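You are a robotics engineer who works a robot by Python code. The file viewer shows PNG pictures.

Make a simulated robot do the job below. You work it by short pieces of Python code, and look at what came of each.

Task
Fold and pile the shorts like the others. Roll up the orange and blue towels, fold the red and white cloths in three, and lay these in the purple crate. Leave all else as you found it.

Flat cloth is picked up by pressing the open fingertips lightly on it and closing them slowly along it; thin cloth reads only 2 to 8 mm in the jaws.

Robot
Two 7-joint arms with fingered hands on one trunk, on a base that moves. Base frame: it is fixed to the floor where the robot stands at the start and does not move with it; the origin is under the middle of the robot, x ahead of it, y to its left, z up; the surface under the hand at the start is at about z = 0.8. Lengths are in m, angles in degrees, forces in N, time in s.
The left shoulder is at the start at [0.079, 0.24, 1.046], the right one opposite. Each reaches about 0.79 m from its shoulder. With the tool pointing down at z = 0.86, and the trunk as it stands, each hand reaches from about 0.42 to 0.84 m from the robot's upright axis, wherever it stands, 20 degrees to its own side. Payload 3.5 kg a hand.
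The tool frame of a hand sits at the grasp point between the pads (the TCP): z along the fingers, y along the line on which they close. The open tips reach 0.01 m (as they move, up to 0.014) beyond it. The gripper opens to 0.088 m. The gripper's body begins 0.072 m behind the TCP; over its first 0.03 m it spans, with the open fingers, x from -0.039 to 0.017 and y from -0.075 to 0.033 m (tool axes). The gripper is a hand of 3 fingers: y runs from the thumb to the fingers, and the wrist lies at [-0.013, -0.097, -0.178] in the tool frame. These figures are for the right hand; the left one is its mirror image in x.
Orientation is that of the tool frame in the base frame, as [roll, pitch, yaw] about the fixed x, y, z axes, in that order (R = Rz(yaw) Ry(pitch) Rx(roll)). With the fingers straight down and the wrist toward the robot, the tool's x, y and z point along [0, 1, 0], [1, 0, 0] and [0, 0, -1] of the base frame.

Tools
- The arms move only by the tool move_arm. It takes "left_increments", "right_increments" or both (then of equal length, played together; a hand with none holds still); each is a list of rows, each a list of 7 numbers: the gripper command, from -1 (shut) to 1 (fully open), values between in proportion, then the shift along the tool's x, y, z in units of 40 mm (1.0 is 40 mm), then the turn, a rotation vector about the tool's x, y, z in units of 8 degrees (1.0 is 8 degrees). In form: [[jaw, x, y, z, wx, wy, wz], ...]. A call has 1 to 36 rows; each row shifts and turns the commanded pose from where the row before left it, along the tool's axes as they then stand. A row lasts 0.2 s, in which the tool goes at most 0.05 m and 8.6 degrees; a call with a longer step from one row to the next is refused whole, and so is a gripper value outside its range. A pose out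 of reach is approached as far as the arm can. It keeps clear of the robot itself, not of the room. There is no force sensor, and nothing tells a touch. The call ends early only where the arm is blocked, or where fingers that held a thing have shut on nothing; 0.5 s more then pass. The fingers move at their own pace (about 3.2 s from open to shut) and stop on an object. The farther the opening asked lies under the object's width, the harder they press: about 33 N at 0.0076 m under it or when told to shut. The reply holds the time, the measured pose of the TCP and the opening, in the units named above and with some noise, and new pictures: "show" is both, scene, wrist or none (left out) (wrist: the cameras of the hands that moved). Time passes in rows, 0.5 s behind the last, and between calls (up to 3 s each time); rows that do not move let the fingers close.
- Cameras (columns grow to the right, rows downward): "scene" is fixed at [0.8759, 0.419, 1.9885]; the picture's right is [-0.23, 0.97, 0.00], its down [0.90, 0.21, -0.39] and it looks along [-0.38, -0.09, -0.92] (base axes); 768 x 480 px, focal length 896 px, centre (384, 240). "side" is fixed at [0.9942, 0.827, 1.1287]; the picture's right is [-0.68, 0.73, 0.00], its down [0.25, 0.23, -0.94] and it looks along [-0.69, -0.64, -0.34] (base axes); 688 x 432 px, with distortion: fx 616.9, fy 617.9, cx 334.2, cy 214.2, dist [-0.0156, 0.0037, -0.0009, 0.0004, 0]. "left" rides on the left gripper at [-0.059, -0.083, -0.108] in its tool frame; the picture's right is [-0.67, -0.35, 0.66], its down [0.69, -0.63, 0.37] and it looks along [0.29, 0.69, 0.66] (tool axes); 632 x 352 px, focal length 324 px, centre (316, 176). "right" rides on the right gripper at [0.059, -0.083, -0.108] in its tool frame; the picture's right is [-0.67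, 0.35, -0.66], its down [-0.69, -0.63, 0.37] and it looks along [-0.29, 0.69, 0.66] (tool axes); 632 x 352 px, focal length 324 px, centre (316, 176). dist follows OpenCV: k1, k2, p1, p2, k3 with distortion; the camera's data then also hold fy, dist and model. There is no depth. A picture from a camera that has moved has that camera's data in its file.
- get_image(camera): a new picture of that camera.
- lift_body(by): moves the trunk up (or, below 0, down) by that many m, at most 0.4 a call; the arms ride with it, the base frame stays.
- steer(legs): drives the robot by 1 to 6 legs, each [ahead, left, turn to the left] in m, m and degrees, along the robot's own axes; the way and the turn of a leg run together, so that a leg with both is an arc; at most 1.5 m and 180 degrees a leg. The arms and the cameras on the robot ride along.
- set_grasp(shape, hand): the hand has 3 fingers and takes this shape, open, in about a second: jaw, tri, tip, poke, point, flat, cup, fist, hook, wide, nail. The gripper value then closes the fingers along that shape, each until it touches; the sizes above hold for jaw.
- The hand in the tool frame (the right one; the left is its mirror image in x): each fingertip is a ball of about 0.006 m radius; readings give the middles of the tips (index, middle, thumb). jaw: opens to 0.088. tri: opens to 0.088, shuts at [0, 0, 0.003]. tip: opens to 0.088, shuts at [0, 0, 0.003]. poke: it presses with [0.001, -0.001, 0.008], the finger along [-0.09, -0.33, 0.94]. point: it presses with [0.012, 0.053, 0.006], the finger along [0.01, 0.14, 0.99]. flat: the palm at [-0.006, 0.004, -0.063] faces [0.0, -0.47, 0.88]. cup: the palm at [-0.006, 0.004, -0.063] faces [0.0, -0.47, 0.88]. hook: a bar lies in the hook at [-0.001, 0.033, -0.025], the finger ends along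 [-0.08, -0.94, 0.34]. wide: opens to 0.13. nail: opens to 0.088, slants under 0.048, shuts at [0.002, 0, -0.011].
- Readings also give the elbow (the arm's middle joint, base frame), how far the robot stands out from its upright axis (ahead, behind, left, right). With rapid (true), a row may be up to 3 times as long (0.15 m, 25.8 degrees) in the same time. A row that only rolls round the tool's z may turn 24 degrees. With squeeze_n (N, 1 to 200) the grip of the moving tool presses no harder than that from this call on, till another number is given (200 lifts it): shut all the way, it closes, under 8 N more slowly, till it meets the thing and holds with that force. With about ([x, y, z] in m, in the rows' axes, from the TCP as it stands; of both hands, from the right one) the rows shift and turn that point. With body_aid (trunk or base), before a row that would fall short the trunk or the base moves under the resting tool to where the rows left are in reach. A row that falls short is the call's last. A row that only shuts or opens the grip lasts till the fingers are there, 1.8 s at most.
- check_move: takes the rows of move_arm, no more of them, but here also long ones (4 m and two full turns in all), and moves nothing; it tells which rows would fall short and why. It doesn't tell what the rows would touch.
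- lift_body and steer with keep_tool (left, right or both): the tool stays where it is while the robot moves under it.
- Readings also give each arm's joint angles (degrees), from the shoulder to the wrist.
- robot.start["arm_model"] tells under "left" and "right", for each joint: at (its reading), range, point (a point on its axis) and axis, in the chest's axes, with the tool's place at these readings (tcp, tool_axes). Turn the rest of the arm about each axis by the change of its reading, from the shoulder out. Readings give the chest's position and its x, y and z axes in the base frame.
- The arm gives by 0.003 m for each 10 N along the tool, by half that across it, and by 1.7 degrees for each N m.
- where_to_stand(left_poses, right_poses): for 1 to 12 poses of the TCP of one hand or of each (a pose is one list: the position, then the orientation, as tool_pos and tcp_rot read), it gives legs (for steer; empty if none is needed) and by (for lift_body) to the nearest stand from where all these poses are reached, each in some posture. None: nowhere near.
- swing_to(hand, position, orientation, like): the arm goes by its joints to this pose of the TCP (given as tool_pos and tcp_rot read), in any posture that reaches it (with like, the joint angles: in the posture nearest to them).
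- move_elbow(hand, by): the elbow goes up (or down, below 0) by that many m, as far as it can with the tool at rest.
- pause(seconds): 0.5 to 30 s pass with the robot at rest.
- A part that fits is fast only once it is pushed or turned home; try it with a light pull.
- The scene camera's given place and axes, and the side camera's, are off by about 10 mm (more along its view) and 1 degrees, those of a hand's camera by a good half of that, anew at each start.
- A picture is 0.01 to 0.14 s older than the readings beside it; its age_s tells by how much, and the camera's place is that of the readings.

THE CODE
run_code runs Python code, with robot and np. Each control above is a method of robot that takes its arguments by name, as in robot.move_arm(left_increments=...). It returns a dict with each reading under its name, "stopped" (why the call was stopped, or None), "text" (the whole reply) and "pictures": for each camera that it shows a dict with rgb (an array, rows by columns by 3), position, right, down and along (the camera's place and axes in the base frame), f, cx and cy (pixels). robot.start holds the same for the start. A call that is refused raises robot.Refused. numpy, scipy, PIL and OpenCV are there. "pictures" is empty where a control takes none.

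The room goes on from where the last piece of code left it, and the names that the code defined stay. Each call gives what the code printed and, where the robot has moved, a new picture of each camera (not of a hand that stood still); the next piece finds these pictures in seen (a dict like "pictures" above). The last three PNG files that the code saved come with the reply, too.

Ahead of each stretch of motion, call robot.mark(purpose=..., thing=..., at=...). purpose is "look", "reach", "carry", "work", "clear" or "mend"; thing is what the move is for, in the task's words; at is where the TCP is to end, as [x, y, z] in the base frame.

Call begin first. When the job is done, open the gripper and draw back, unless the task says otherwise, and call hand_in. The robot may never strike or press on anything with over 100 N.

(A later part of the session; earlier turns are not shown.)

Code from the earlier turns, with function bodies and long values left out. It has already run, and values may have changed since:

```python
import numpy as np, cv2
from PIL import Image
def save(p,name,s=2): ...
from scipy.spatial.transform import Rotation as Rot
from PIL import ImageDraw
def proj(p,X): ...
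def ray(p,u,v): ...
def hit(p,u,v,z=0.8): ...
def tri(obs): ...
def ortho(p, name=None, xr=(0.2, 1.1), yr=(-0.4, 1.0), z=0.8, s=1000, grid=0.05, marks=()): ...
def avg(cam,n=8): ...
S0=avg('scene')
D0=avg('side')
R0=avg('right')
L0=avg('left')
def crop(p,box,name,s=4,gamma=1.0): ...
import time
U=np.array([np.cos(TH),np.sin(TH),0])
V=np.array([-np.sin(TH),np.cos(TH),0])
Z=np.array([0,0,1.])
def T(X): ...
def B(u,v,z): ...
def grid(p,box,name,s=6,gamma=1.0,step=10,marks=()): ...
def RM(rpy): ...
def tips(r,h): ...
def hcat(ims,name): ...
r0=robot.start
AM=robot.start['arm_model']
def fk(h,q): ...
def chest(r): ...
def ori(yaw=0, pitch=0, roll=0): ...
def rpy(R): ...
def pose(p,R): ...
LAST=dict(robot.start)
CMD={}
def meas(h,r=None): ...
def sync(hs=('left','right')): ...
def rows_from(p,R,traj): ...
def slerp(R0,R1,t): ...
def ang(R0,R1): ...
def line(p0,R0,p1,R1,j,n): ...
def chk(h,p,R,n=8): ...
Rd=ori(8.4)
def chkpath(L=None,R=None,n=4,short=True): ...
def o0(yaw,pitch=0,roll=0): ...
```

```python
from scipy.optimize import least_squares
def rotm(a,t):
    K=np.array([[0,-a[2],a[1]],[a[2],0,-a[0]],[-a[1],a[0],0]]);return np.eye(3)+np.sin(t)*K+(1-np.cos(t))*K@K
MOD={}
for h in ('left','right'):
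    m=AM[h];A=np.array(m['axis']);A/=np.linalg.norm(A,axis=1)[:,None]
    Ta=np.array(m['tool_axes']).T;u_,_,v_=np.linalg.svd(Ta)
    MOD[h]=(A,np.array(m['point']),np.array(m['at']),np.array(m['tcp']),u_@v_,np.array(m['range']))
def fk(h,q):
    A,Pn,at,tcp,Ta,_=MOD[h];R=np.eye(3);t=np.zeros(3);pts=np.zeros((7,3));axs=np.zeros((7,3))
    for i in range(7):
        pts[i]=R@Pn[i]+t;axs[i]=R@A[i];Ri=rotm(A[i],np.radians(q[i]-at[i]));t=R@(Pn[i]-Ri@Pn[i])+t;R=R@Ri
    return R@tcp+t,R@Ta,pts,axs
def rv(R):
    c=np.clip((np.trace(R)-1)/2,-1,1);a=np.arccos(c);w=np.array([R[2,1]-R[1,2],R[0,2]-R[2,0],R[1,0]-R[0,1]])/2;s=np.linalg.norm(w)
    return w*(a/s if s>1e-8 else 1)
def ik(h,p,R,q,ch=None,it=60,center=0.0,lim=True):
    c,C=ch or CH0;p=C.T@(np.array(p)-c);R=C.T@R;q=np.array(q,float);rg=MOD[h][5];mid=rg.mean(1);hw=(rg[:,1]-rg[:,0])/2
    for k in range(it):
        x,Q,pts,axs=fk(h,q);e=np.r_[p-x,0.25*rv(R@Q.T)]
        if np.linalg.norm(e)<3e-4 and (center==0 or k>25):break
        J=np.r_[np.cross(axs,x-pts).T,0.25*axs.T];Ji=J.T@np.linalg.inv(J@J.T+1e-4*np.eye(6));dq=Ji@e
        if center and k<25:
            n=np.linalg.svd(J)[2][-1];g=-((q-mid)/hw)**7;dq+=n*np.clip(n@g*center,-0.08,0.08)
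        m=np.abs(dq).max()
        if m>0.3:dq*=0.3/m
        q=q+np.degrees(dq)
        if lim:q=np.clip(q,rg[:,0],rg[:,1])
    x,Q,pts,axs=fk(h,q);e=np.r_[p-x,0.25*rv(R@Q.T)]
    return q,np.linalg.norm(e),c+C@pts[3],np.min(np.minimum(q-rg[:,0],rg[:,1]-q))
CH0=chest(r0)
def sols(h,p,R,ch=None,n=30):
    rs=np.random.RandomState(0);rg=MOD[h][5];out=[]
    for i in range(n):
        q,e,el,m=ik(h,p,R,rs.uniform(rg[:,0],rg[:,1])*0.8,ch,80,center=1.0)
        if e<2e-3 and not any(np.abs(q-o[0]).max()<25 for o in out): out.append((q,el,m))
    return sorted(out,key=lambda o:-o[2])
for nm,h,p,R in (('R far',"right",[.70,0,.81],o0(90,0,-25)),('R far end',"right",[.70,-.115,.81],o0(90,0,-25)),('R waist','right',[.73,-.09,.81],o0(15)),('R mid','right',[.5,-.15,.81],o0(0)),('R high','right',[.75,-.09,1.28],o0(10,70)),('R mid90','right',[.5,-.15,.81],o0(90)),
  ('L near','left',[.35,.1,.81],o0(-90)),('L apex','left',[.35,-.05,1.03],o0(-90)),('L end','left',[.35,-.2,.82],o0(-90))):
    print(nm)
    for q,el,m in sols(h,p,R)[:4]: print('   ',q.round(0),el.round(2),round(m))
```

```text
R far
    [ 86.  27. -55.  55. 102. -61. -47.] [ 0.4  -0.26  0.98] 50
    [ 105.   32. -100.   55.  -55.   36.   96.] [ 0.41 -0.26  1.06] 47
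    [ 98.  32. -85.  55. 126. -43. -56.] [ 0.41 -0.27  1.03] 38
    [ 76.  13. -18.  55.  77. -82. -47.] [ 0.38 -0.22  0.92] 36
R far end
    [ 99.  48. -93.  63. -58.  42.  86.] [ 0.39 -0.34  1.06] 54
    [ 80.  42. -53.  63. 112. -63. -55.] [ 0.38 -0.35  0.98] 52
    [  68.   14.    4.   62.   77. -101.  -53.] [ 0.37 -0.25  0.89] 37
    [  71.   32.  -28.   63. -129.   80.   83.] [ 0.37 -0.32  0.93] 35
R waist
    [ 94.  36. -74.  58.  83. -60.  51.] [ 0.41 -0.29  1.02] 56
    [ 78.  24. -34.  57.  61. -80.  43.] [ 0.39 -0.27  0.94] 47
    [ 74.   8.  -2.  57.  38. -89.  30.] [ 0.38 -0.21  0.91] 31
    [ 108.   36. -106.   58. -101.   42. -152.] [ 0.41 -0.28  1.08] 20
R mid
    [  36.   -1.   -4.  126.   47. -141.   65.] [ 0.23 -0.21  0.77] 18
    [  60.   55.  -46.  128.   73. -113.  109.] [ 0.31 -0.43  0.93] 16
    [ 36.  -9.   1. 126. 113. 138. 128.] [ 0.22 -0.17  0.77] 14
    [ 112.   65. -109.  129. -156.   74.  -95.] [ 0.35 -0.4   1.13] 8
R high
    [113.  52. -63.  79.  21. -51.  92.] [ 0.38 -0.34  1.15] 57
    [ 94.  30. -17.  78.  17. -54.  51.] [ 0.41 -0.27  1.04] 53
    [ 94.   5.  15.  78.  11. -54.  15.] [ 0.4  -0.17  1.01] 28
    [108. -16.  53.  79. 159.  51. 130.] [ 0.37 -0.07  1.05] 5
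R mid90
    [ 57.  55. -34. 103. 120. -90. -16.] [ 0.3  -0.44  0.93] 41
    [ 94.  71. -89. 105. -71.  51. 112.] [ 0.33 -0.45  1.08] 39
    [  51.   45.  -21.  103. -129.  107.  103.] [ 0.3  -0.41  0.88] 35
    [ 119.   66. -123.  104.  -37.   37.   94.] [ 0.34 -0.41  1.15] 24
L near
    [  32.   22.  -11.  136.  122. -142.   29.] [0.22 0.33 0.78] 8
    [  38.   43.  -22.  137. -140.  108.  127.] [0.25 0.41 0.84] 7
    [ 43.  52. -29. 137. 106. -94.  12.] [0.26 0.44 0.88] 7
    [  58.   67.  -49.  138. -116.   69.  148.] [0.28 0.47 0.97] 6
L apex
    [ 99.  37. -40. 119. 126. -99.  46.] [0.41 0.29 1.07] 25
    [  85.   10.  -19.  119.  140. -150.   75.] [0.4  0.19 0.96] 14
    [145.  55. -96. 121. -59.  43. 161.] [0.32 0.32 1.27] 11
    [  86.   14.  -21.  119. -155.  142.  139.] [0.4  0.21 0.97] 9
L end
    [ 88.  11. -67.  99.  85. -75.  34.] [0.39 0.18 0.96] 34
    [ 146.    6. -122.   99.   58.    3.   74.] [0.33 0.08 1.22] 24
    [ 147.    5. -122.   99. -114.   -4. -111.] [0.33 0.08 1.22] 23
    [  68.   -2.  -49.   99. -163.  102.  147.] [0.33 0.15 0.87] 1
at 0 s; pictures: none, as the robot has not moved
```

```python
ortho(L0,'a.png',xr=(0.1,1.4),yr=(0.2,2.2),s=650,grid=0.1)
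def swingpath(h,q0,q1,ch=None):
    c,C=ch or CH0
    for t in np.linspace(0,1,9):
        x,Q,pts,_=fk(h,np.array(q0)*(1-t)+np.array(q1)*t);print('  ',(c+C@x).round(2),'z',(C@Q[:,2]).round(1),'el',(c+C@pts[3]).round(2),'wr',(c+C@pts[5]).round(2))
qR,e,el,m=ik('right',[.70,0,.98],o0(90,0,-25),[98,32,-85,55,126,-43,-56]);print(qR.round(),e,el,m)
qR,e,el,m=ik('right',[.70,0,.98],o0(90,0,-25),[86,27,-55,55,102,-61,-47]);print(qR.round(),e,el,m)
swingpath('right',AM['right']['at'],qR)
for seed in ([43,52,-29,137,106,-94,12],[70,65,-60,137,110,-80,20],[90,65,-70,137,120,-80,40]):
    qL,e,el,m=ik('left',[.36,.12,.93],o0(-90),seed);print(qL.round(),e,el,m)
swingpath('left',AM['left']['at'],qL)
```

```text
[114.  37. -83.  55. 136. -60. -45.] 0.0013698836273040881 [ 0.40656371 -0.26836497  1.12647878] 27.52705326149706
[102.  32. -52.  55. 113. -77. -35.] 0.0013694200172239476 [ 0.41440357 -0.26206977  1.06840671] 50.72626733569719
   [0.34 0.04 1.02] z [ 0.  0. -1.] el [ 0.35 -0.23  1.26] wr [0.24 0.03 1.2 ]
   [0.28 0.1  1.02] z [-0.5  0.2 -0.8] el [ 0.36 -0.23  1.23] wr [0.28 0.04 1.22]
   [0.24 0.16 1.09] z [-0.8  0.5 -0.4] el [ 0.38 -0.23  1.21] wr [0.33 0.05 1.23]
   [0.28 0.22 1.2 ] z [-0.7  0.7  0.3] el [ 0.39 -0.24  1.19] wr [0.38 0.05 1.24]
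   [0.41 0.23 1.3 ] z [-0.1  0.7  0.7] el [ 0.4  -0.24  1.17] wr [0.44 0.03 1.24]
   [0.58 0.18 1.3 ] z [0.6 0.5 0.7] el [ 0.4  -0.25  1.14] wr [0.49 0.01 1.23]
   [0.71 0.11 1.22] z [1.  0.2 0.2] el [ 0.41 -0.25  1.12] wr [ 0.55 -0.02  1.22]
   [0.74 0.04 1.08] z [ 0.9  0.  -0.5] el [ 0.41 -0.26  1.09] wr [ 0.6  -0.05  1.19]
   [ 0.7  -0.    0.98] z [ 0.4  0.  -0.9] el [ 0.41 -0.26  1.07] wr [ 0.64 -0.1   1.15]
[ 61.  63. -21. 136. 131. -97.  20.] 0.0013669799894598087 [0.2988724  0.46085941 0.97414376] 7.7584581574927824
[ 75.  79. -42. 137. 130. -73.   6.] 0.0013661620533004413 [0.28126515 0.48581172 1.06122437] 6.829794561267477
[ 82.  81. -50. 137. 130. -68.   3.] 0.001370662874143703 [0.27797232 0.48642401 1.08220224] 6.692487784110966
   [0.33 0.42 1.03] z [ 0.  0. -1.] el [0.02 0.54 1.05] wr [0.23 0.43 1.21]
   [0.35 0.38 1.01] z [-0.  -0.1 -1. ] el [0.05 0.54 1.02] wr [0.26 0.42 1.18]
   [0.37 0.33 0.99] z [-0.  -0.1 -1. ] el [0.09 0.54 1.01] wr [0.29 0.4  1.16]
   [0.38 0.28 0.97] z [-0.  -0.1 -1. ] el [0.13 0.54 1.  ] wr [0.32 0.38 1.14]
   [0.39 0.24 0.96] z [-0.1 -0.1 -1. ] el [0.17 0.53 1.  ] wr [0.34 0.34 1.13]
   [0.38 0.19 0.96] z [-0.1 -0.1 -1. ] el [0.2  0.52 1.01] wr [0.36 0.31 1.12]
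   [0.38 0.16 0.95] z [-0.  -0.1 -1. ] el [0.24 0.51 1.03] wr [0.37 0.27 1.12]
   [0.37 0.13 0.94] z [-0. -0. -1.] el [0.26 0.5  1.05] wr [0.37 0.24 1.11]
   [0.36 0.12 0.93] z [-0.  0. -1.] el [0.28 0.49 1.08] wr [0.37 0.22 1.11]
at 0 s; pictures: a.png
```

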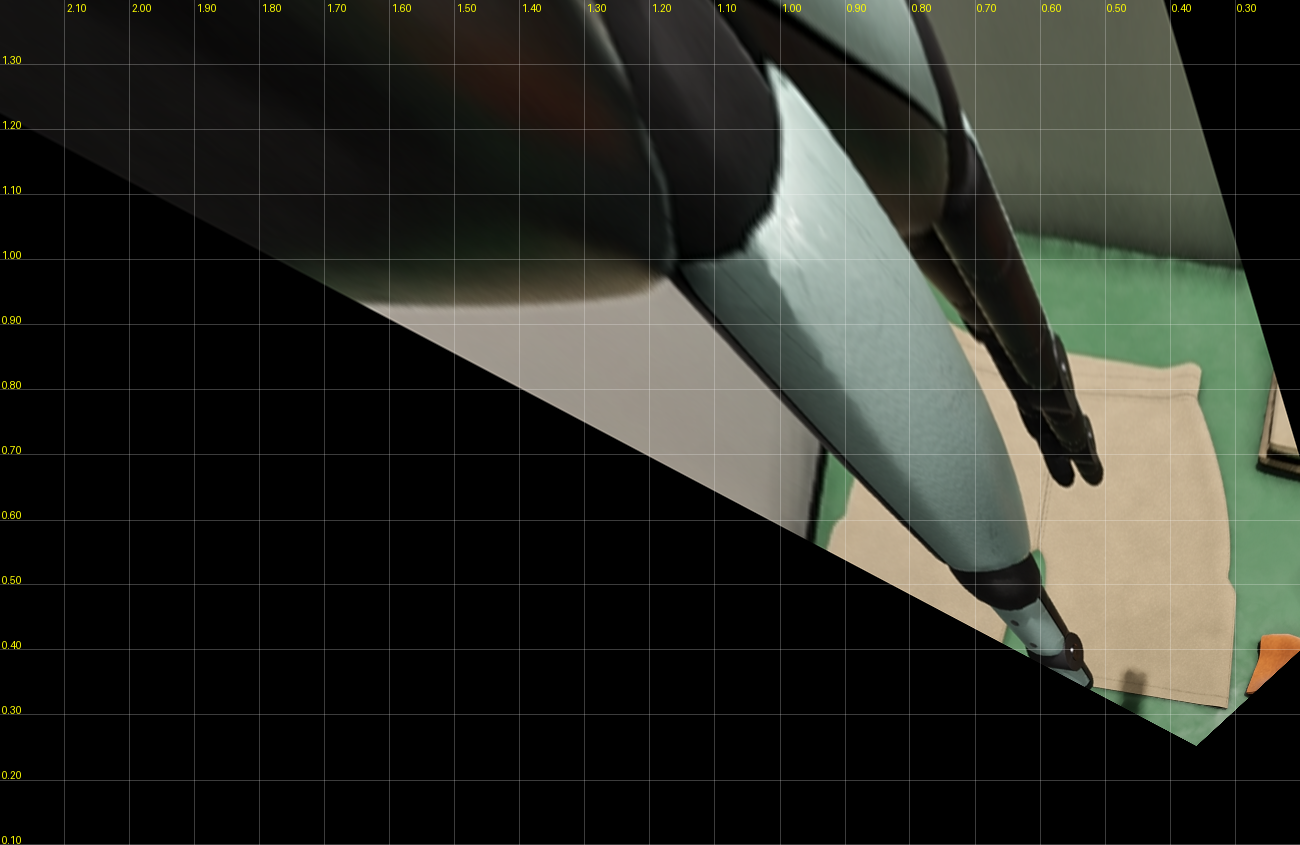

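```python
def upd(r,verbose=True):
    global LAST
    LAST=r
    if verbose:
        print('t',r['clock'],'stopped',r['stopped'],'base',T([*r['robot x, y, heading'][:2],0])[:2],r['robot x, y, heading'][2],'chest',T(r['chest position']))
        for h in ('left','right'):
            print(' ',h,T(r[h+'_tool_pos']),r[h+'_tcp_rot'],'w',r[h+'_width'],'q',np.round(r[h+'_joint angles']).astype(int).tolist(),'el',T(r[h+'_elbow']).round(2))
    return r
t0=time.time()
robot.mark(purpose='reach',thing='shorts, left waist corner',at=[.72,0,.97])
try:
    r=upd(robot.swing_to(hand='right',position=[.72,0,.97],orientation=rpy(o0(90,0,-25)),like=[102,32,-52,50,113,-77,-35]));print(r['text'])
except robot.Refused as e: print('refused',e)
print(time.time()-t0)
```

```text
t 4.7 stopped None base [ 0.0006 -0.0006] -0.0 chest [0.0532 0.0094 1.0498]
  left [0.2688 0.4619 1.0298] [-180.0, 0.0, 89.9] w 0.0877 q [-31, 79, 86, 132, 133, -108, 62] el [-0.06  0.53  1.05]
  right [0.7124 0.1051 0.97  ] [179.9, 25.1, -179.9] w 0.0877 q [102, 28, -48, 47, 112, -79, -40] el [ 0.45 -0.18  1.06]
clock: 4.7
left_tool_pos: [0.3334, 0.4177, 1.0298]
left_tcp_rot: [-180.0, 0.0, 89.9]
left_width: 0.0877
left_shape: jaw
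left_fingertips: [[-0.0051, 0.0479, 0.0023], [0.0087, 0.0501, 0.004], [-0.0002, -0.0492, 0.0013]]
left_joint angles: [-31.1, 79.3, 85.7, 131.6, 133.2, -108.5, 62.4]
left_elbow: [0.02, 0.536, 1.049]
right_tool_pos: [0.7201, -0.0001, 0.97]
right_tcp_rot: [179.9, 25.1, -179.9]
right_width: 0.0877
right_shape: jaw
right_fingertips: [[0.005, 0.0488, 0.0016], [-0.0089, 0.0494, 0.0025], [0.0002, -0.0502, 0.0008]]
right_joint angles: [101.8, 28.1, -48.5, 47.1, 111.9, -78.6, -40.2]
right_elbow: [0.416, -0.244, 1.065]
trunk travel left (down, up): [-0.135, 0.319]
robot x, y, heading: [0.0005, -0.0007, -0.0]
stands out: [0.74, 0.24, 0.6, 0.32]
chest position: [0.054, 0.0015, 1.0498]
chest axes: [[0.9632, -0.0004, -0.269], [0.0, 1.0, -0.0014], [0.269, 0.0013, 0.9632]]
4.982021331787109
at 5 s; pictures: scene, right, side
```

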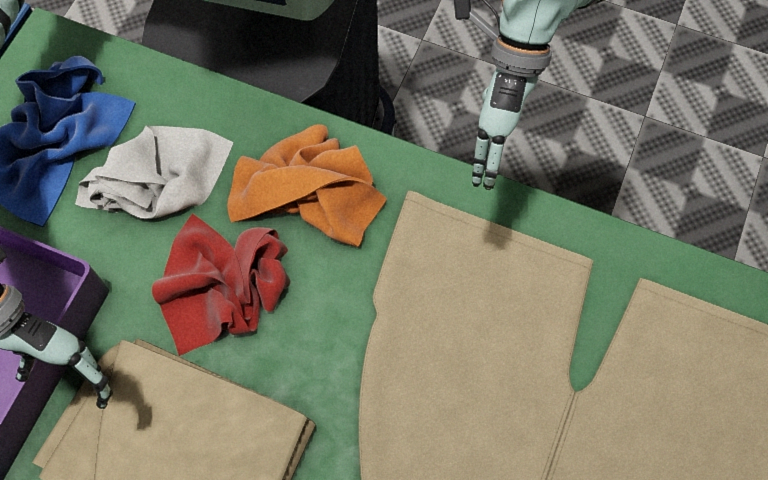

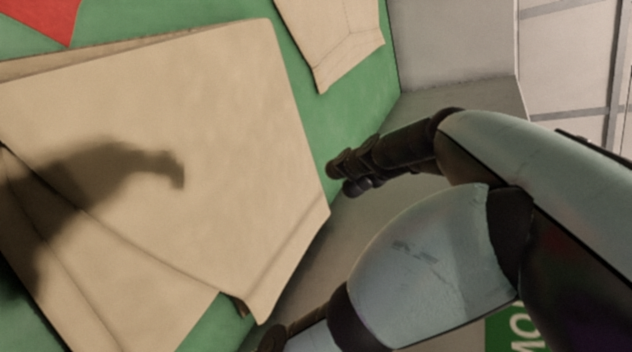

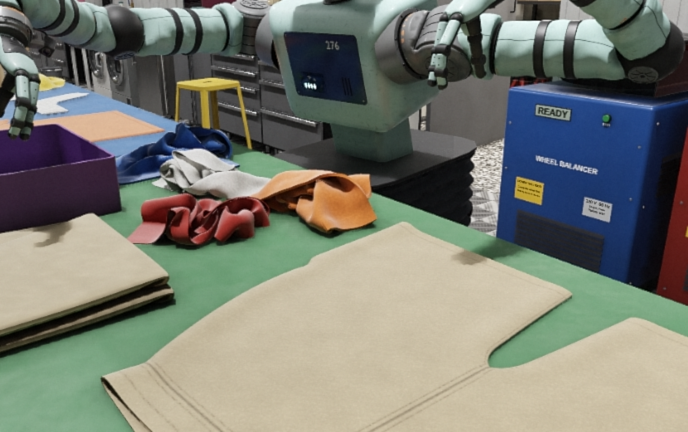

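```python
R1=avg('right');grid(R1,(330,0,632,170),'a.png',4.5,step=20);ortho(R1,'b.png',xr=(0.55,1.05),yr=(-0.15,0.6),z=0.828,s=1600)
grid(L0,(60,230,260,352),'c.png',6,step=20)
print(R1['position'],T(R1['position']))
for u,v in ((400,90),(386,10),(332,200)): print('base',T(hit(R1,u,v)))
for u,v in ((517,78),(515,60),(513,5),(460,82),(530,115)):
    d=ray(R1,u,v);t=(1.03-R1['position']@V)/(d@V);t2=(0.925-R1['position']@U)/(d@U);print((u,v),T(d),T(R1['position']+t*d),T(R1['position']+t2*d))
```

```text
[ 0.6212 -0.0825  1.0434] [0.6266 0.0091 1.0434]
base [0.9054 1.0354 0.8   ]
base [0.6708 1.028  0.8   ]
base [0.9094 0.4264 0.8   ]
(517, 78) [0.2796 0.9578 0.0665] [0.9246 1.03   1.1143] [0.925  1.0314 1.1144]
(515, 60) [0.2365 0.9696 0.0633] [0.8757 1.03   1.1101] [0.925  1.2323 1.1233]
(513, 5) [0.111  0.9919 0.0618] [0.7408 1.03   1.107 ] [0.925  2.6767 1.2096]
(460, 82) [ 0.2669  0.9615 -0.0656] [0.9099 1.03   0.9738] [0.925  1.0843 0.9701]
(530, 115) [0.3701 0.9244 0.0917] [1.0353 1.03   1.1447] [0.925  0.7545 1.1174]
at 5 s; pictures: a.png, b.png, c.png
```

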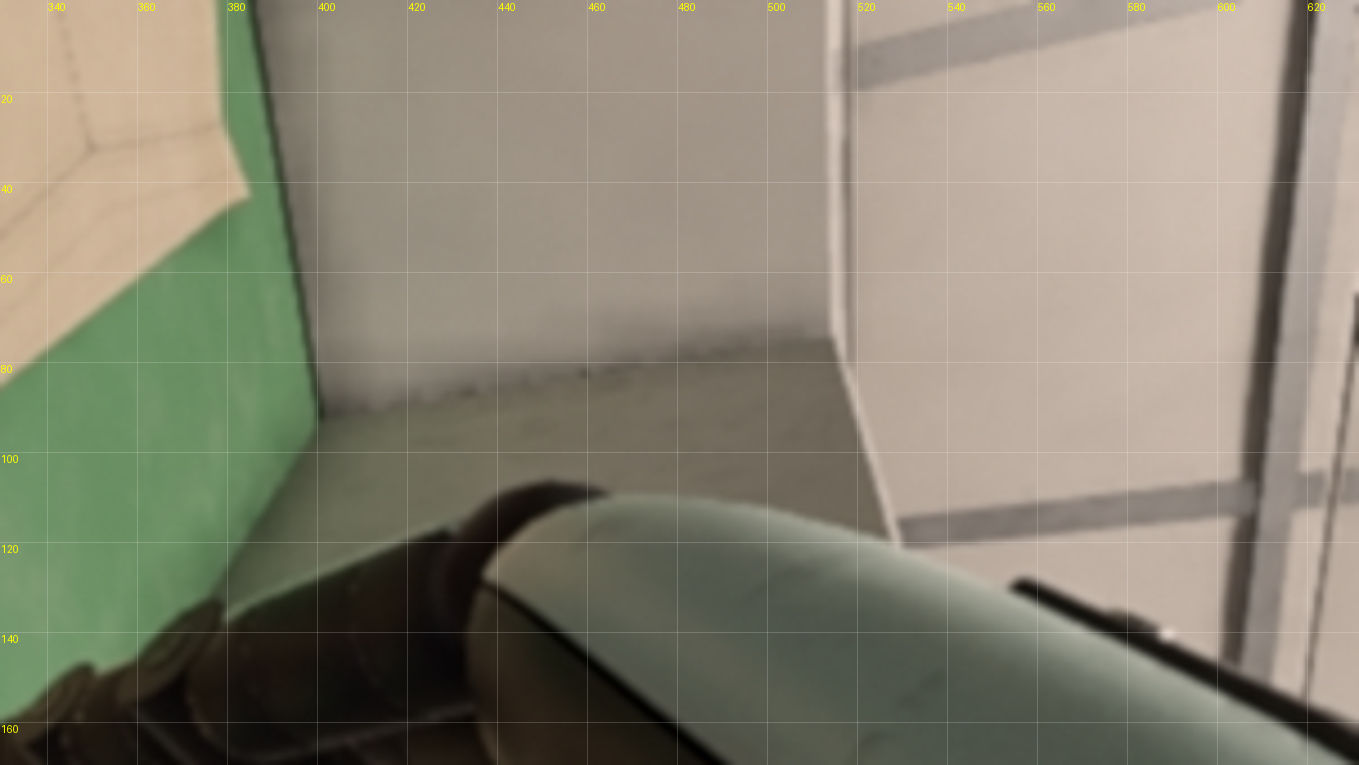

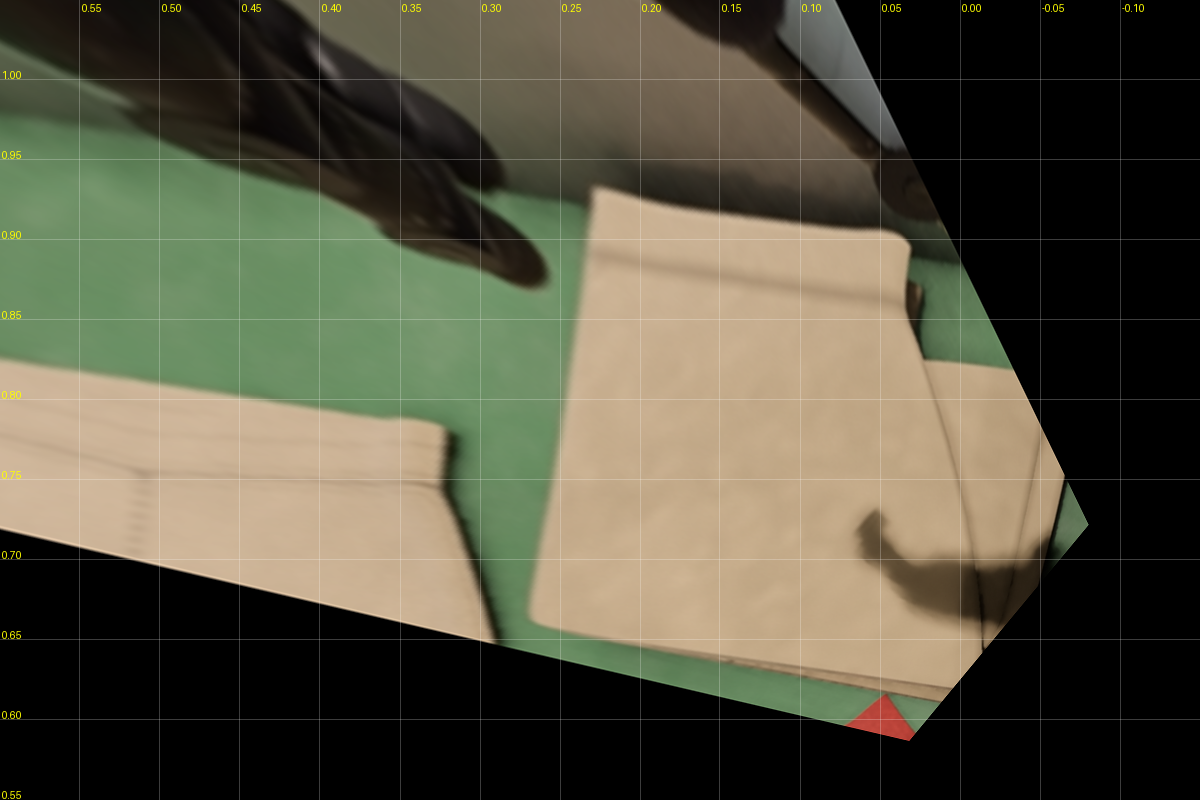

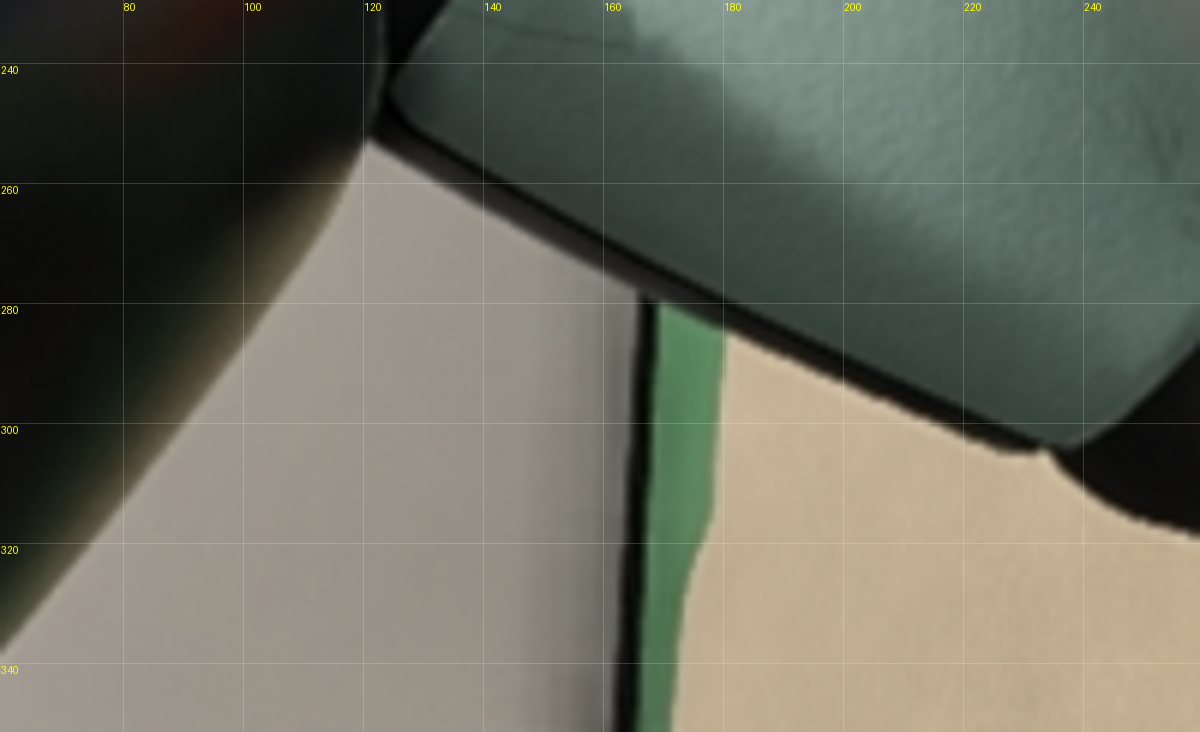

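```python
sync()
for x in (0.33,0.38):
  for yaw,ro in ((90,0),(110,0),(90,15),(70,0)):
    R=[([.5,-.05,.95],o0(yaw,0,ro))]+[([x,y,.81 if y>0.12 else .88],o0(yaw,0,ro)) for y in (0.1,0.2,0.24,0.28,0.32,0.36)]
    t=chkpath(R=R,n=2);print(x,yaw,ro,t[:230])
for y in (.2,.26,.32):
    print(y)
    for q,el,m in sols('right',[.35,y,.81],o0(90),n=20)[:3]: print('   ',q.round(0),el.round(2),round(m))
```

```text
0.33 90 0 right hand would fall short: row 12, 13, 14 (row 12: the arm would meet the robot's body; short by 0.008 m and 0.0 degrees; no clear posture reaches the last pose from here; it does with the base 0.071 m ahead and 0.071 to the lef
0.33 110 0 right hand would fall short: row 12, 13, 14 (row 12: the arm would meet the robot's body; short by 0.015 m and 0.0 degrees; no clear posture reaches the last pose from here; it does with the base 0.071 m ahead and 0.071 to the lef
0.33 90 15 right hand would fall short: row 12, 13, 14 (row 12: the arm would meet the robot's body; short by 0.006 m and 0.0 degrees; no clear posture reaches the last pose from here; it does with the base 0.071 m ahead and 0.071 to the lef
0.33 70 0 right hand would fall short: row 12, 13, 14 (row 12: the arm would meet the robot's body; short by 0.018 m and 0.0 degrees; no clear posture reaches the last pose from here; it does with the base 0.071 m ahead and 0.071 to the lef
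0.38 90 0 right hand would fall short: row 12, 13, 14 (row 12: the arm would meet the robot's body; short by 0.008 m and 0.0 degrees; no clear posture reaches the last pose from here; it does with the base 0.071 m ahead and 0.071 to the lef
0.38 110 0 right hand would fall short: row 12, 13, 14 (row 12: the arm would meet the robot's body; short by 0.022 m and 0.0 degrees; no clear posture reaches the last pose from here; it does with the base 0.071 m ahead and 0.071 to the lef
0.38 90 15 right hand would fall short: row 12, 13, 14 (row 12: the arm would meet the robot's body; short by 0.015 m and 0.0 degrees; no clear posture reaches the last pose from here; it does with the base 0.071 m ahead and 0.071 to the lef
0.38 70 0 right hand would fall short: row 12, 13, 14 (row 12: the arm would meet the robot's body; short by 0.01 m and 0.0 degrees; no clear posture reaches the last pose from here; it does with the base 0.071 m ahead and 0.071 to the left
0.2
    [ 86.  11. -68.  99.  84. -75.  33.] [ 0.39 -0.18  0.95] 34
    [ 144.    6. -121.   99. -112.   -1. -116.] [ 0.34 -0.08  1.21] 26
    [ 144.    5. -122.   99.   71.    2.   59.] [ 0.34 -0.08  1.21] 25
0.26
    [112.   5. -89.  85.  94. -45.  30.] [ 0.39 -0.11  1.06] 28
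    [ 73. -10. -51.  84.  75. -93.  25.] [ 0.33 -0.1   0.89] 13
    [ 124.    4. -101.   85.  -92.   29. -168.] [ 0.38 -0.09  1.12] 4
0.32
    [110.  -8. -83.  66.  99. -50.  21.] [ 0.36 -0.06  1.04] 15
    [ 86. -16. -56.  65.  77. -79.  20.] [ 0.33 -0.06  0.94] 7
    [  78.  -22.  -45.   65. -164.   88.  144.] [ 0.3  -0.05  0.91] 0
at 5 s; pictures: scene, side
```

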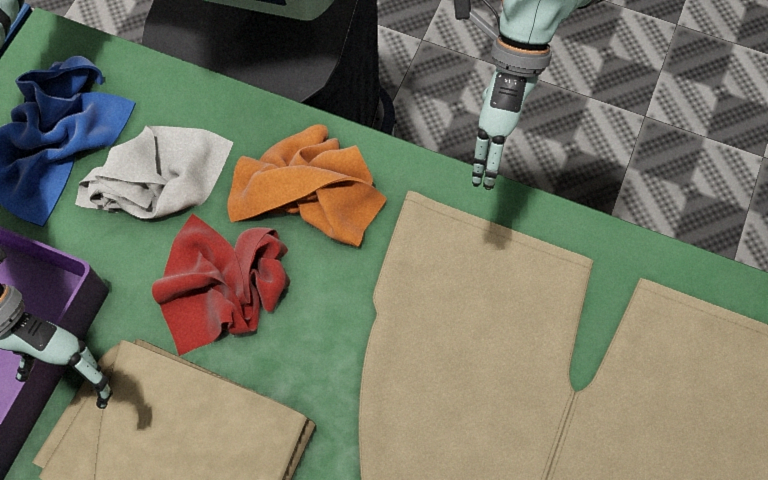

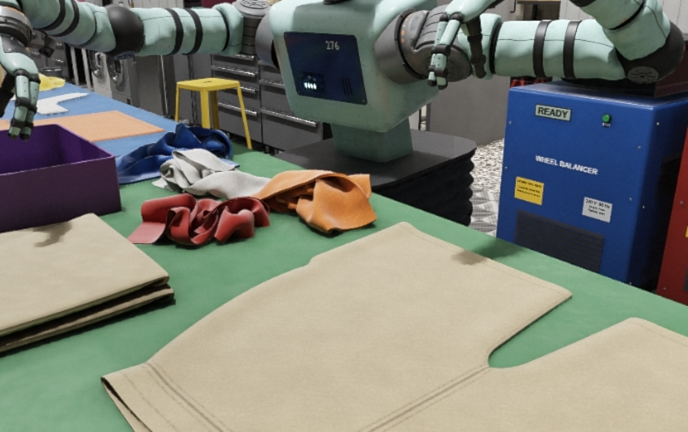

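```python
for seed in ([115,35,-85,45,95,-50,50],[125,30,-85,45,95,-50,50],[130,20,-100,45,115,-50,50]):
    qL,e,el,m=ik('left',[.68,.225,1.08],o0(15),seed);print(qL.round(),e,el.round(3),m)
qL,e,el,m=ik('left',[.68,.225,1.08],o0(15),[125,30,-85,45,95,-50,50])
swingpath('left',LAST['left_joint angles'],qL)
```

```text
[129.  60. -94.  72. 114. -90.  81.] 0.0013706803813901222 [0.345 0.364 1.207] 41.09221133699276
[131.  60. -97.  72. 115. -88.  81.] 0.00137113292844794 [0.342 0.362 1.212] 39.363762826603875
[ 142.   57. -119.   72.  123.  -75.   74.] 0.0013708683315231413 [0.326 0.341 1.25 ] 27.571146203453935
   [0.33 0.42 1.03] z [ 0.  0. -1.] el [0.02 0.54 1.05] wr [0.23 0.43 1.21]
   [0.38 0.41 1.01] z [-0.  -0.3 -1. ] el [0.06 0.54 1.  ] wr [0.28 0.47 1.18]
   [0.43 0.38 0.98] z [-0.1 -0.5 -0.9] el [0.12 0.53 0.97] wr [0.34 0.47 1.14]
   [0.49 0.33 0.97] z [-0.1 -0.5 -0.8] el [0.19 0.52 0.96] wr [0.42 0.45 1.12]
   [0.54 0.27 0.96] z [-0.2 -0.6 -0.8] el [0.25 0.49 0.98] wr [0.48 0.39 1.12]
   [0.57 0.22 0.96] z [-0.3 -0.5 -0.8] el [0.31 0.46 1.02] wr [0.54 0.33 1.13]
   [0.61 0.18 0.97] z [-0.3 -0.3 -0.9] el [0.34 0.43 1.07] wr [0.57 0.26 1.15]
   [0.65 0.19 1.01] z [-0.2 -0.2 -1. ] el [0.36 0.39 1.14] wr [0.58 0.22 1.19]
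   [0.68 0.22 1.08] z [ 0.  0. -1.] el [0.34 0.36 1.21] wr [0.58 0.21 1.26]
at 5 s; pictures: none, as the robot has not moved
```

```python
qL,e,el,m=ik('left',[.70,.24,1.09],o0(15),[142,50,-119,65,123,-75,74]);print(qL.round(),e,el.round(3),m)
robot.mark(purpose='reach',thing='shorts, left waist corner',at=[.70,.24,1.09])
try:
    r=upd(robot.swing_to(hand='left',position=[.70,.24,1.09],orientation=rpy(o0(15)),like=[float(x) for x in qL]));print(r['left_elbow'],r['stands out'])
except robot.Refused as e: print('refused',e)
```

```text
[ 140.   55. -118.   63.  127.  -76.   68.] 0.00136409722533453 [0.337 0.332 1.242] 29.297996724660962
t 9.8 stopped None base [ 0.0006 -0.0006] -0.0 chest [0.0552 0.0088 1.0492]
  left [0.657  0.3399 1.0897] [-179.9, 0.2, 104.8] w 0.0877 q [139, 57, -114, 65, 124, -78, 70] el [0.28 0.39 1.24]
  right [0.7127 0.105  0.97  ] [179.9, 25.0, -179.9] w 0.0877 q [102, 28, -49, 48, 112, -79, -40] el [ 0.45 -0.18  1.06]
[0.334, 0.341, 1.239] [0.76, 0.24, 0.42, 0.32]
at 10 s; pictures: scene, left, side
```

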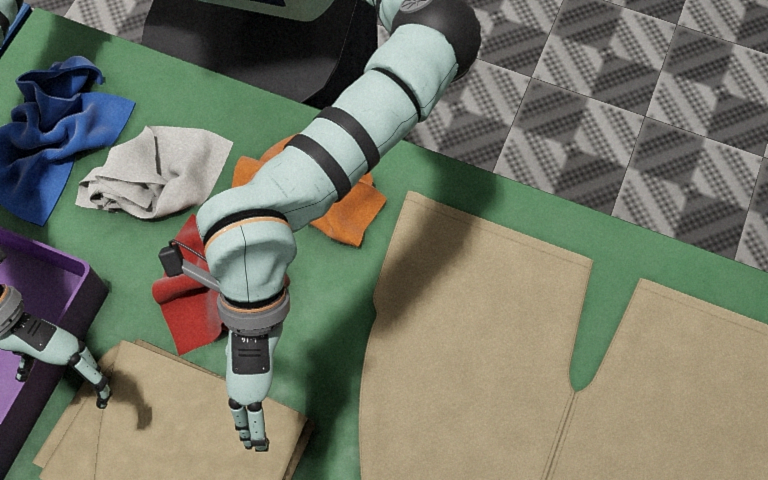

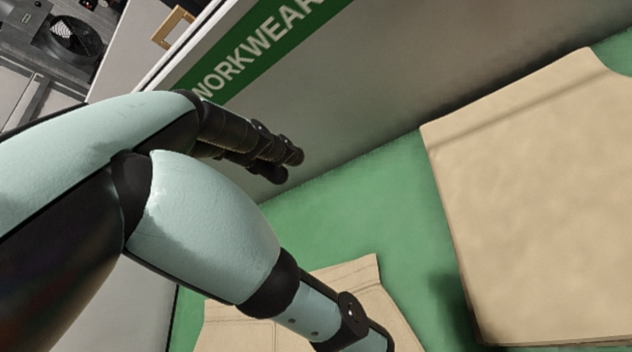

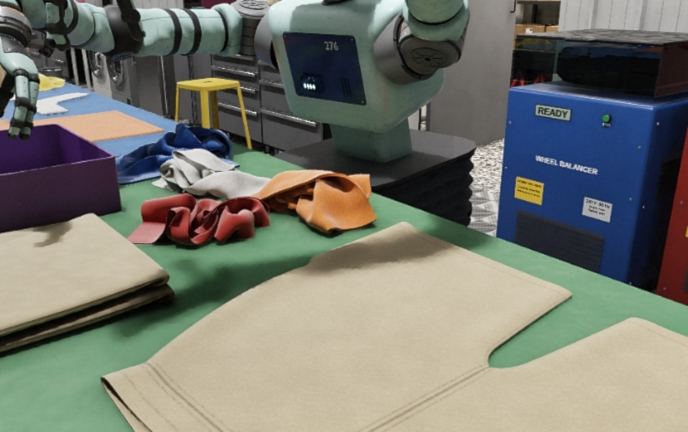

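```python
L1=avg('left');S1=avg('scene');r1=LAST
def leg_to(u,v,hd=-8.4):
    x,y,h=LAST['robot x, y, heading'];d=B(u,v,0)[:2]-[x,y];dh=hd-h;a=np.radians(h+dh/2)
    k=1 if abs(dh)<1e-3 else np.radians(dh/2)/np.sin(np.radians(dh/2))
    return [float(k*(np.cos(a)*d[0]+np.sin(a)*d[1])),float(k*(-np.sin(a)*d[0]+np.cos(a)*d[1])),float(dh)]
leg=leg_to(-0.02,0.635);print(leg)
robot.mark(purpose='reach',thing='shorts',at=list(B(0.68,0.875,1.09)))
r=upd(robot.steer(legs=[leg]));print(r['text'][:400]);sync()
```

```text
[0.026033350214897756, 0.635990382228157, -8.4]
t 13.4 stopped None base [-0.0208  0.6313] -9.0 chest [0.0371 0.6285 1.0493]
  left [0.6827 0.8619 1.0905] [-179.9, 0.1, 95.9] w 0.0877 q [139, 57, -114, 65, 124, -78, 70] el [0.32 0.97 1.24]
  right [0.7012 0.6219 0.9702] [180.0, 24.9, 171.2] w 0.0877 q [102, 28, -49, 48, 112, -79, -39] el [0.4  0.38 1.06]
clock: 13.4
left_tool_pos: [0.8013, 0.7529, 1.0905]
left_tcp_rot: [-179.9, 0.1, 95.9]
left_width: 0.0877
left_shape: jaw
left_fingertips: [[-0.0051, 0.0479, 0.0023], [0.0087, 0.0501, 0.004], [-0.0002, -0.0492, 0.0013]]
left_joint angles: [139.3, 56.9, -113.8, 64.8, 124.2, -78.3, 70.1]
left_elbow: [0.457, 0.911, 1.239]
right_tool_pos: [0.7845, 0.5128, 0.9702]
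right_tcp_rot: [180.0, 24.9, 171.2]
rig
at 13 s; pictures: scene, right, left, side
```

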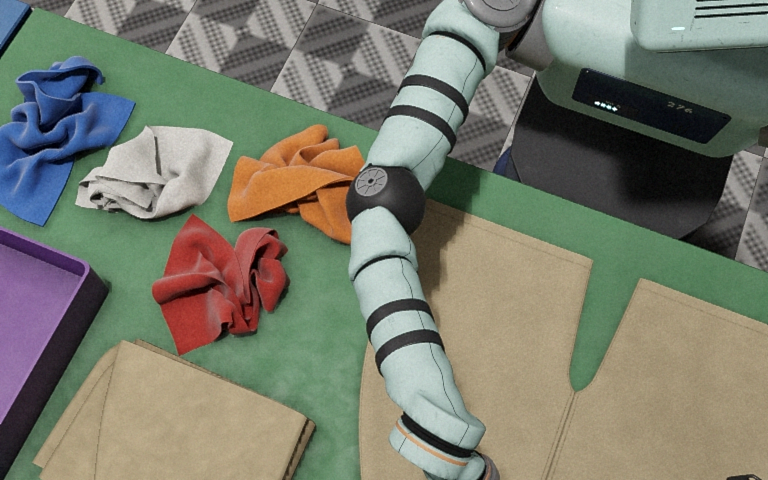

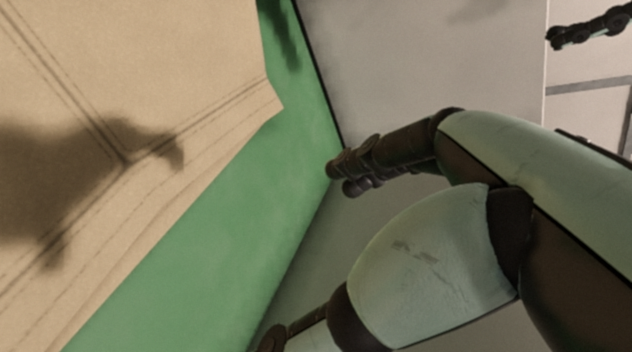

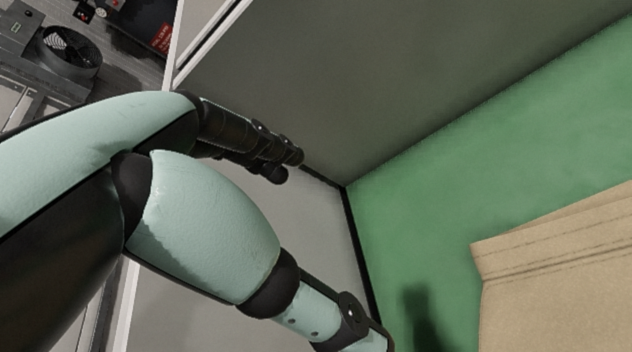

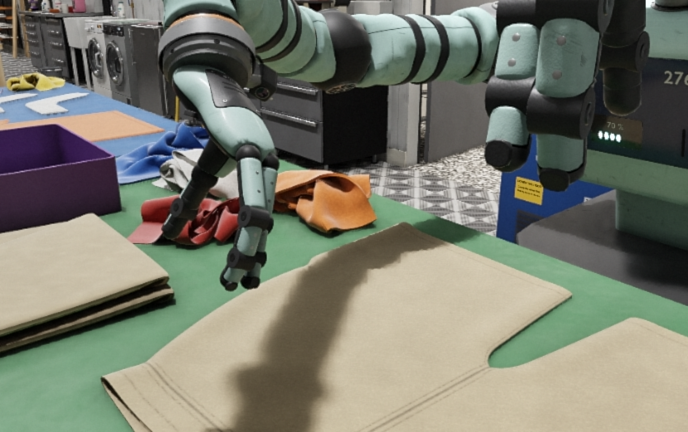

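```python
def ortho(p,name=None,ur=(0.15,0.95),vr=(-0.35,1.05),z=0.8,s=1000,grid=0.05,marks=(),gamma=1.0):
    us=np.arange(ur[1],ur[0],-1/s); vs=np.arange(vr[1],vr[0],-1/s)
    Vv,Uu=np.meshgrid(vs,us); W=Uu[...,None]*U+Vv[...,None]*V+z*Z
    uv=np.nan_to_num(proj(p,W),nan=-100).clip(-1000,3000).astype(np.float32)
    im=cv2.remap(p['rgb'],uv[...,0],uv[...,1],cv2.INTER_CUBIC)
    if gamma!=1: im=(255*(im/255.)**gamma).astype(np.uint8)
    I=Image.fromarray(im); D=ImageDraw.Draw(I,'RGBA')
    if grid:
        for x in np.arange(np.ceil(ur[0]/grid-1e-6)*grid,ur[1],grid):
            r=(ur[1]-x)*s; D.line([(0,r),(I.size[0],r)],fill=(255,255,255,55)); D.text((2,r-11),'%.2f'%x,fill=(255,255,0,255))
        for y in np.arange(np.ceil(vr[0]/grid-1e-6)*grid,vr[1],grid):
            c=(vr[1]-y)*s; D.line([(c,0),(c,I.size[1])],fill=(255,255,255,55)); D.text((c+2,2),'%.2f'%y,fill=(255,255,0,255))
    for m in marks:
        c=(vr[1]-m[1])*s; r=(ur[1]-m[0])*s; D.ellipse([c-3,r-3,c+3,r+3],outline=(0,255,255,255))
    if name: I.save(name)
    return I
R2=avg('right');L2=avg('left')
hcat([ortho(R2,None,(0.55,0.98),(0.55,1.1),0.805,1300),ortho(L2,None,(0.55,0.98),(0.55,1.1),0.805,1300)],'a.png')
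hcat([ortho(L1,None,(0.55,0.98),(0.0,0.5),0.83,1400),ortho(R1,None,(0.55,0.98),(0.0,0.5),0.83,1400)],'b.png')
ortho(S0,'c.png',z=0.805)
```

```text
at 13 s; pictures: a.png, b.png, c.png
```

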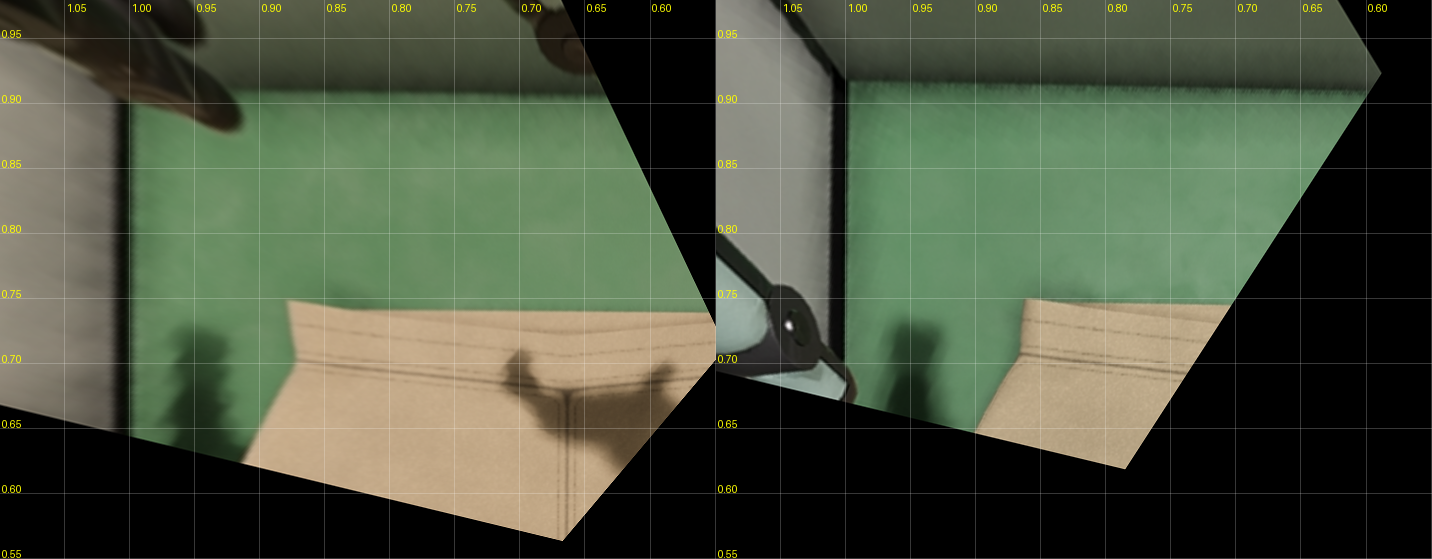

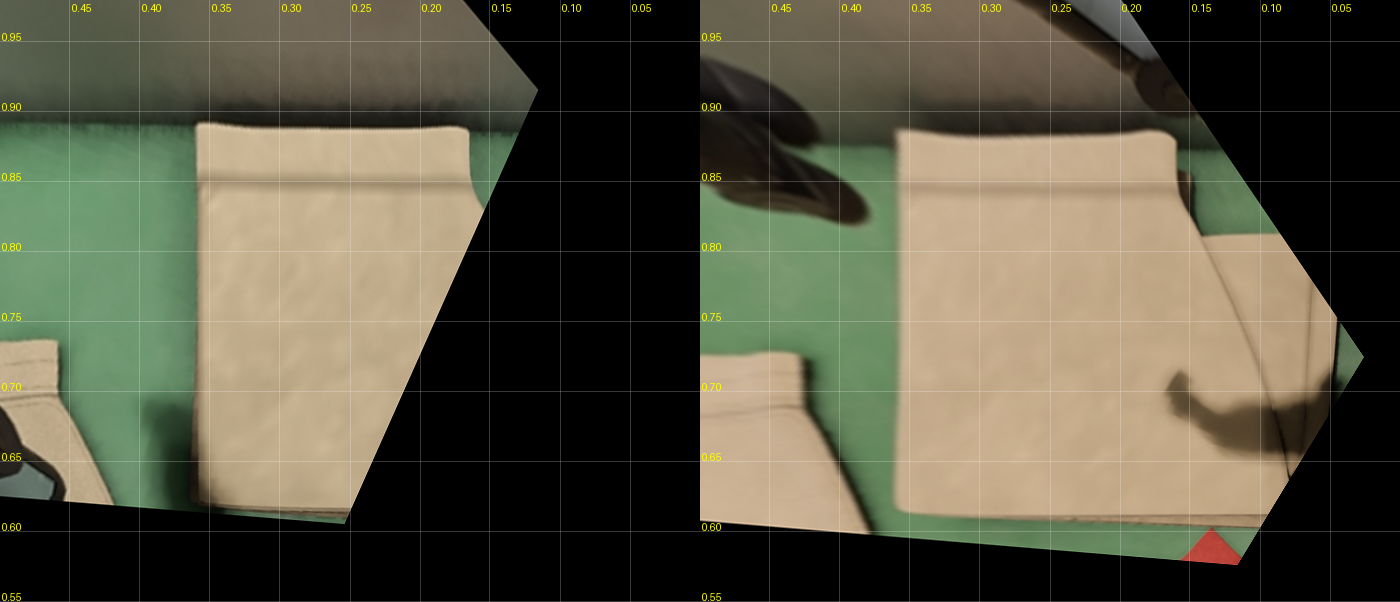

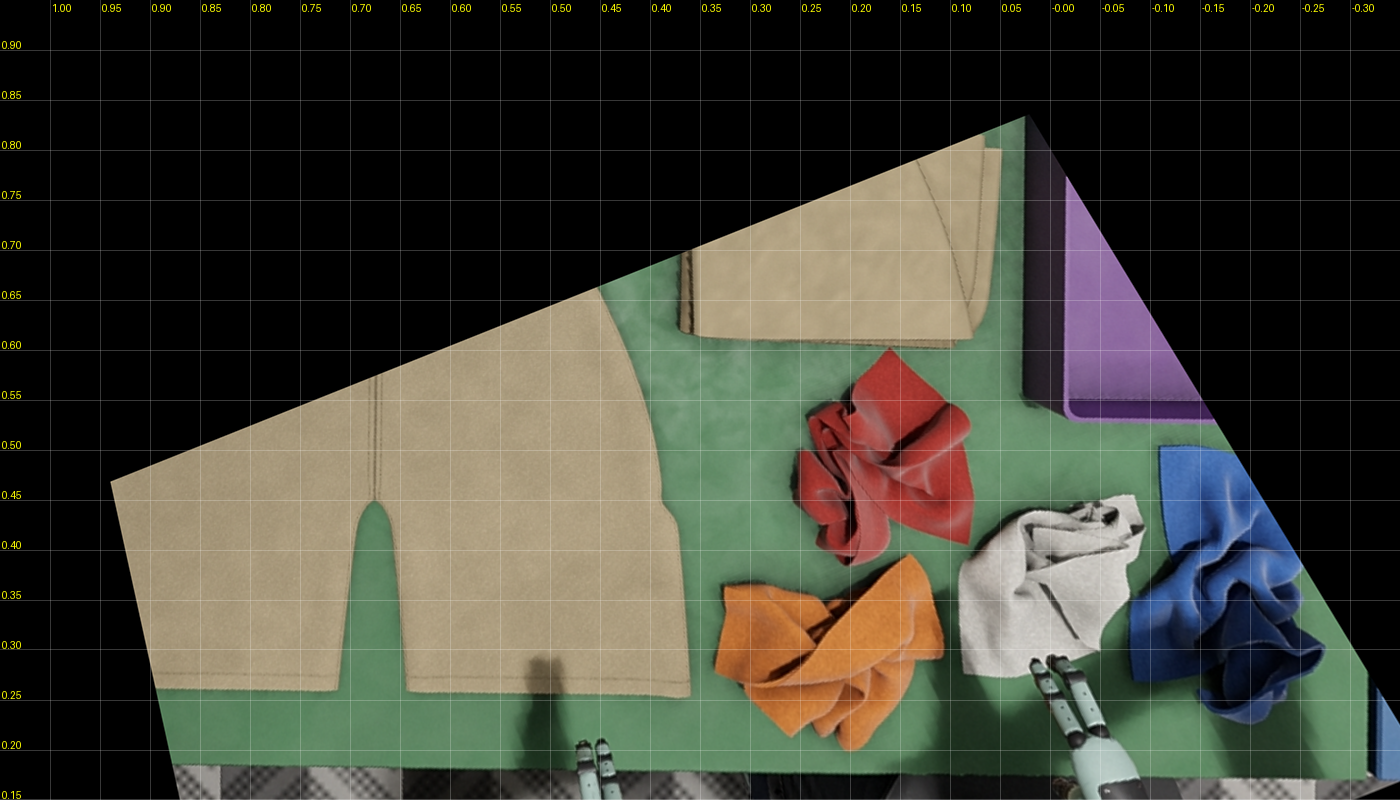

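```python
VIEWS={'S0':S0,'D0':D0,'R0':R0,'L0':L0,'R1':R1,'L1':L1,'R2':R2,'L2':L2}
PTS={'crotch':B(.452,.675,.803),'hemR':B(.255,.36,.806),'hemRi':B(.26,.644,.804),'hemLi':B(.262,.713,.804),'wR':B(.742,.467,.81),'wL':B(.747,.872,.812),'redF':B(.60,.16,.802),'redN':B(.407,.08,.802),'crateB':B(.5536,.0234,.8),'pWL':B(.89,.358,.83),'pHem':B(.802,.052,.82),'tcorner':B(.92,1.01,.8),'junc':B(.68,.668,.805),'jR':B(.70,.47,.806),'jL':B(.703,.87,.806),'orL':B(.277,.335,.805)}
tiles=[]
for k,X in PTS.items():
    for n,p in VIEWS.items():
        uv=proj(p,X);H,W=p['rgb'].shape[:2]
        if np.all(np.isfinite(uv)) and 0<=uv[0]<W and 0<=uv[1]<H:
            c=np.round(uv).astype(int);pad=np.pad(p['rgb'],((20,20),(20,20),(0,0)))
            im=Image.fromarray(pad[c[1]+6:c[1]+35,c[0]+6:c[0]+35]).resize((203,203),Image.BICUBIC);D=ImageDraw.Draw(im,'RGBA')
            for t in range(-10,11,5):
                x=(14+t+.5)*7;D.line([(x,0),(x,203)],fill=(0,255,255,110 if t==0 else 45));D.line([(0,x),(203,x)],fill=(0,255,255,110 if t==0 else 45))
            D.rectangle([0,0,150,12],fill=(0,0,0,255));D.text((2,0),f'{k} {n} {c[0]},{c[1]}',fill=(255,255,0,255));tiles.append(im)
def sheet(tiles,name,nc=7):
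    w,h=tiles[0].size;O=Image.new('RGB',(nc*w,((len(tiles)-1)//nc+1)*h))
    for i,t in enumerate(tiles):O.paste(t,((i%nc)*w,(i//nc)*h))
    O.save(name)
print(len(tiles));sheet(tiles[:28],'a.png');sheet(tiles[28:],'b.png')
```

```text
54
at 13 s; pictures: a.png, b.png
```

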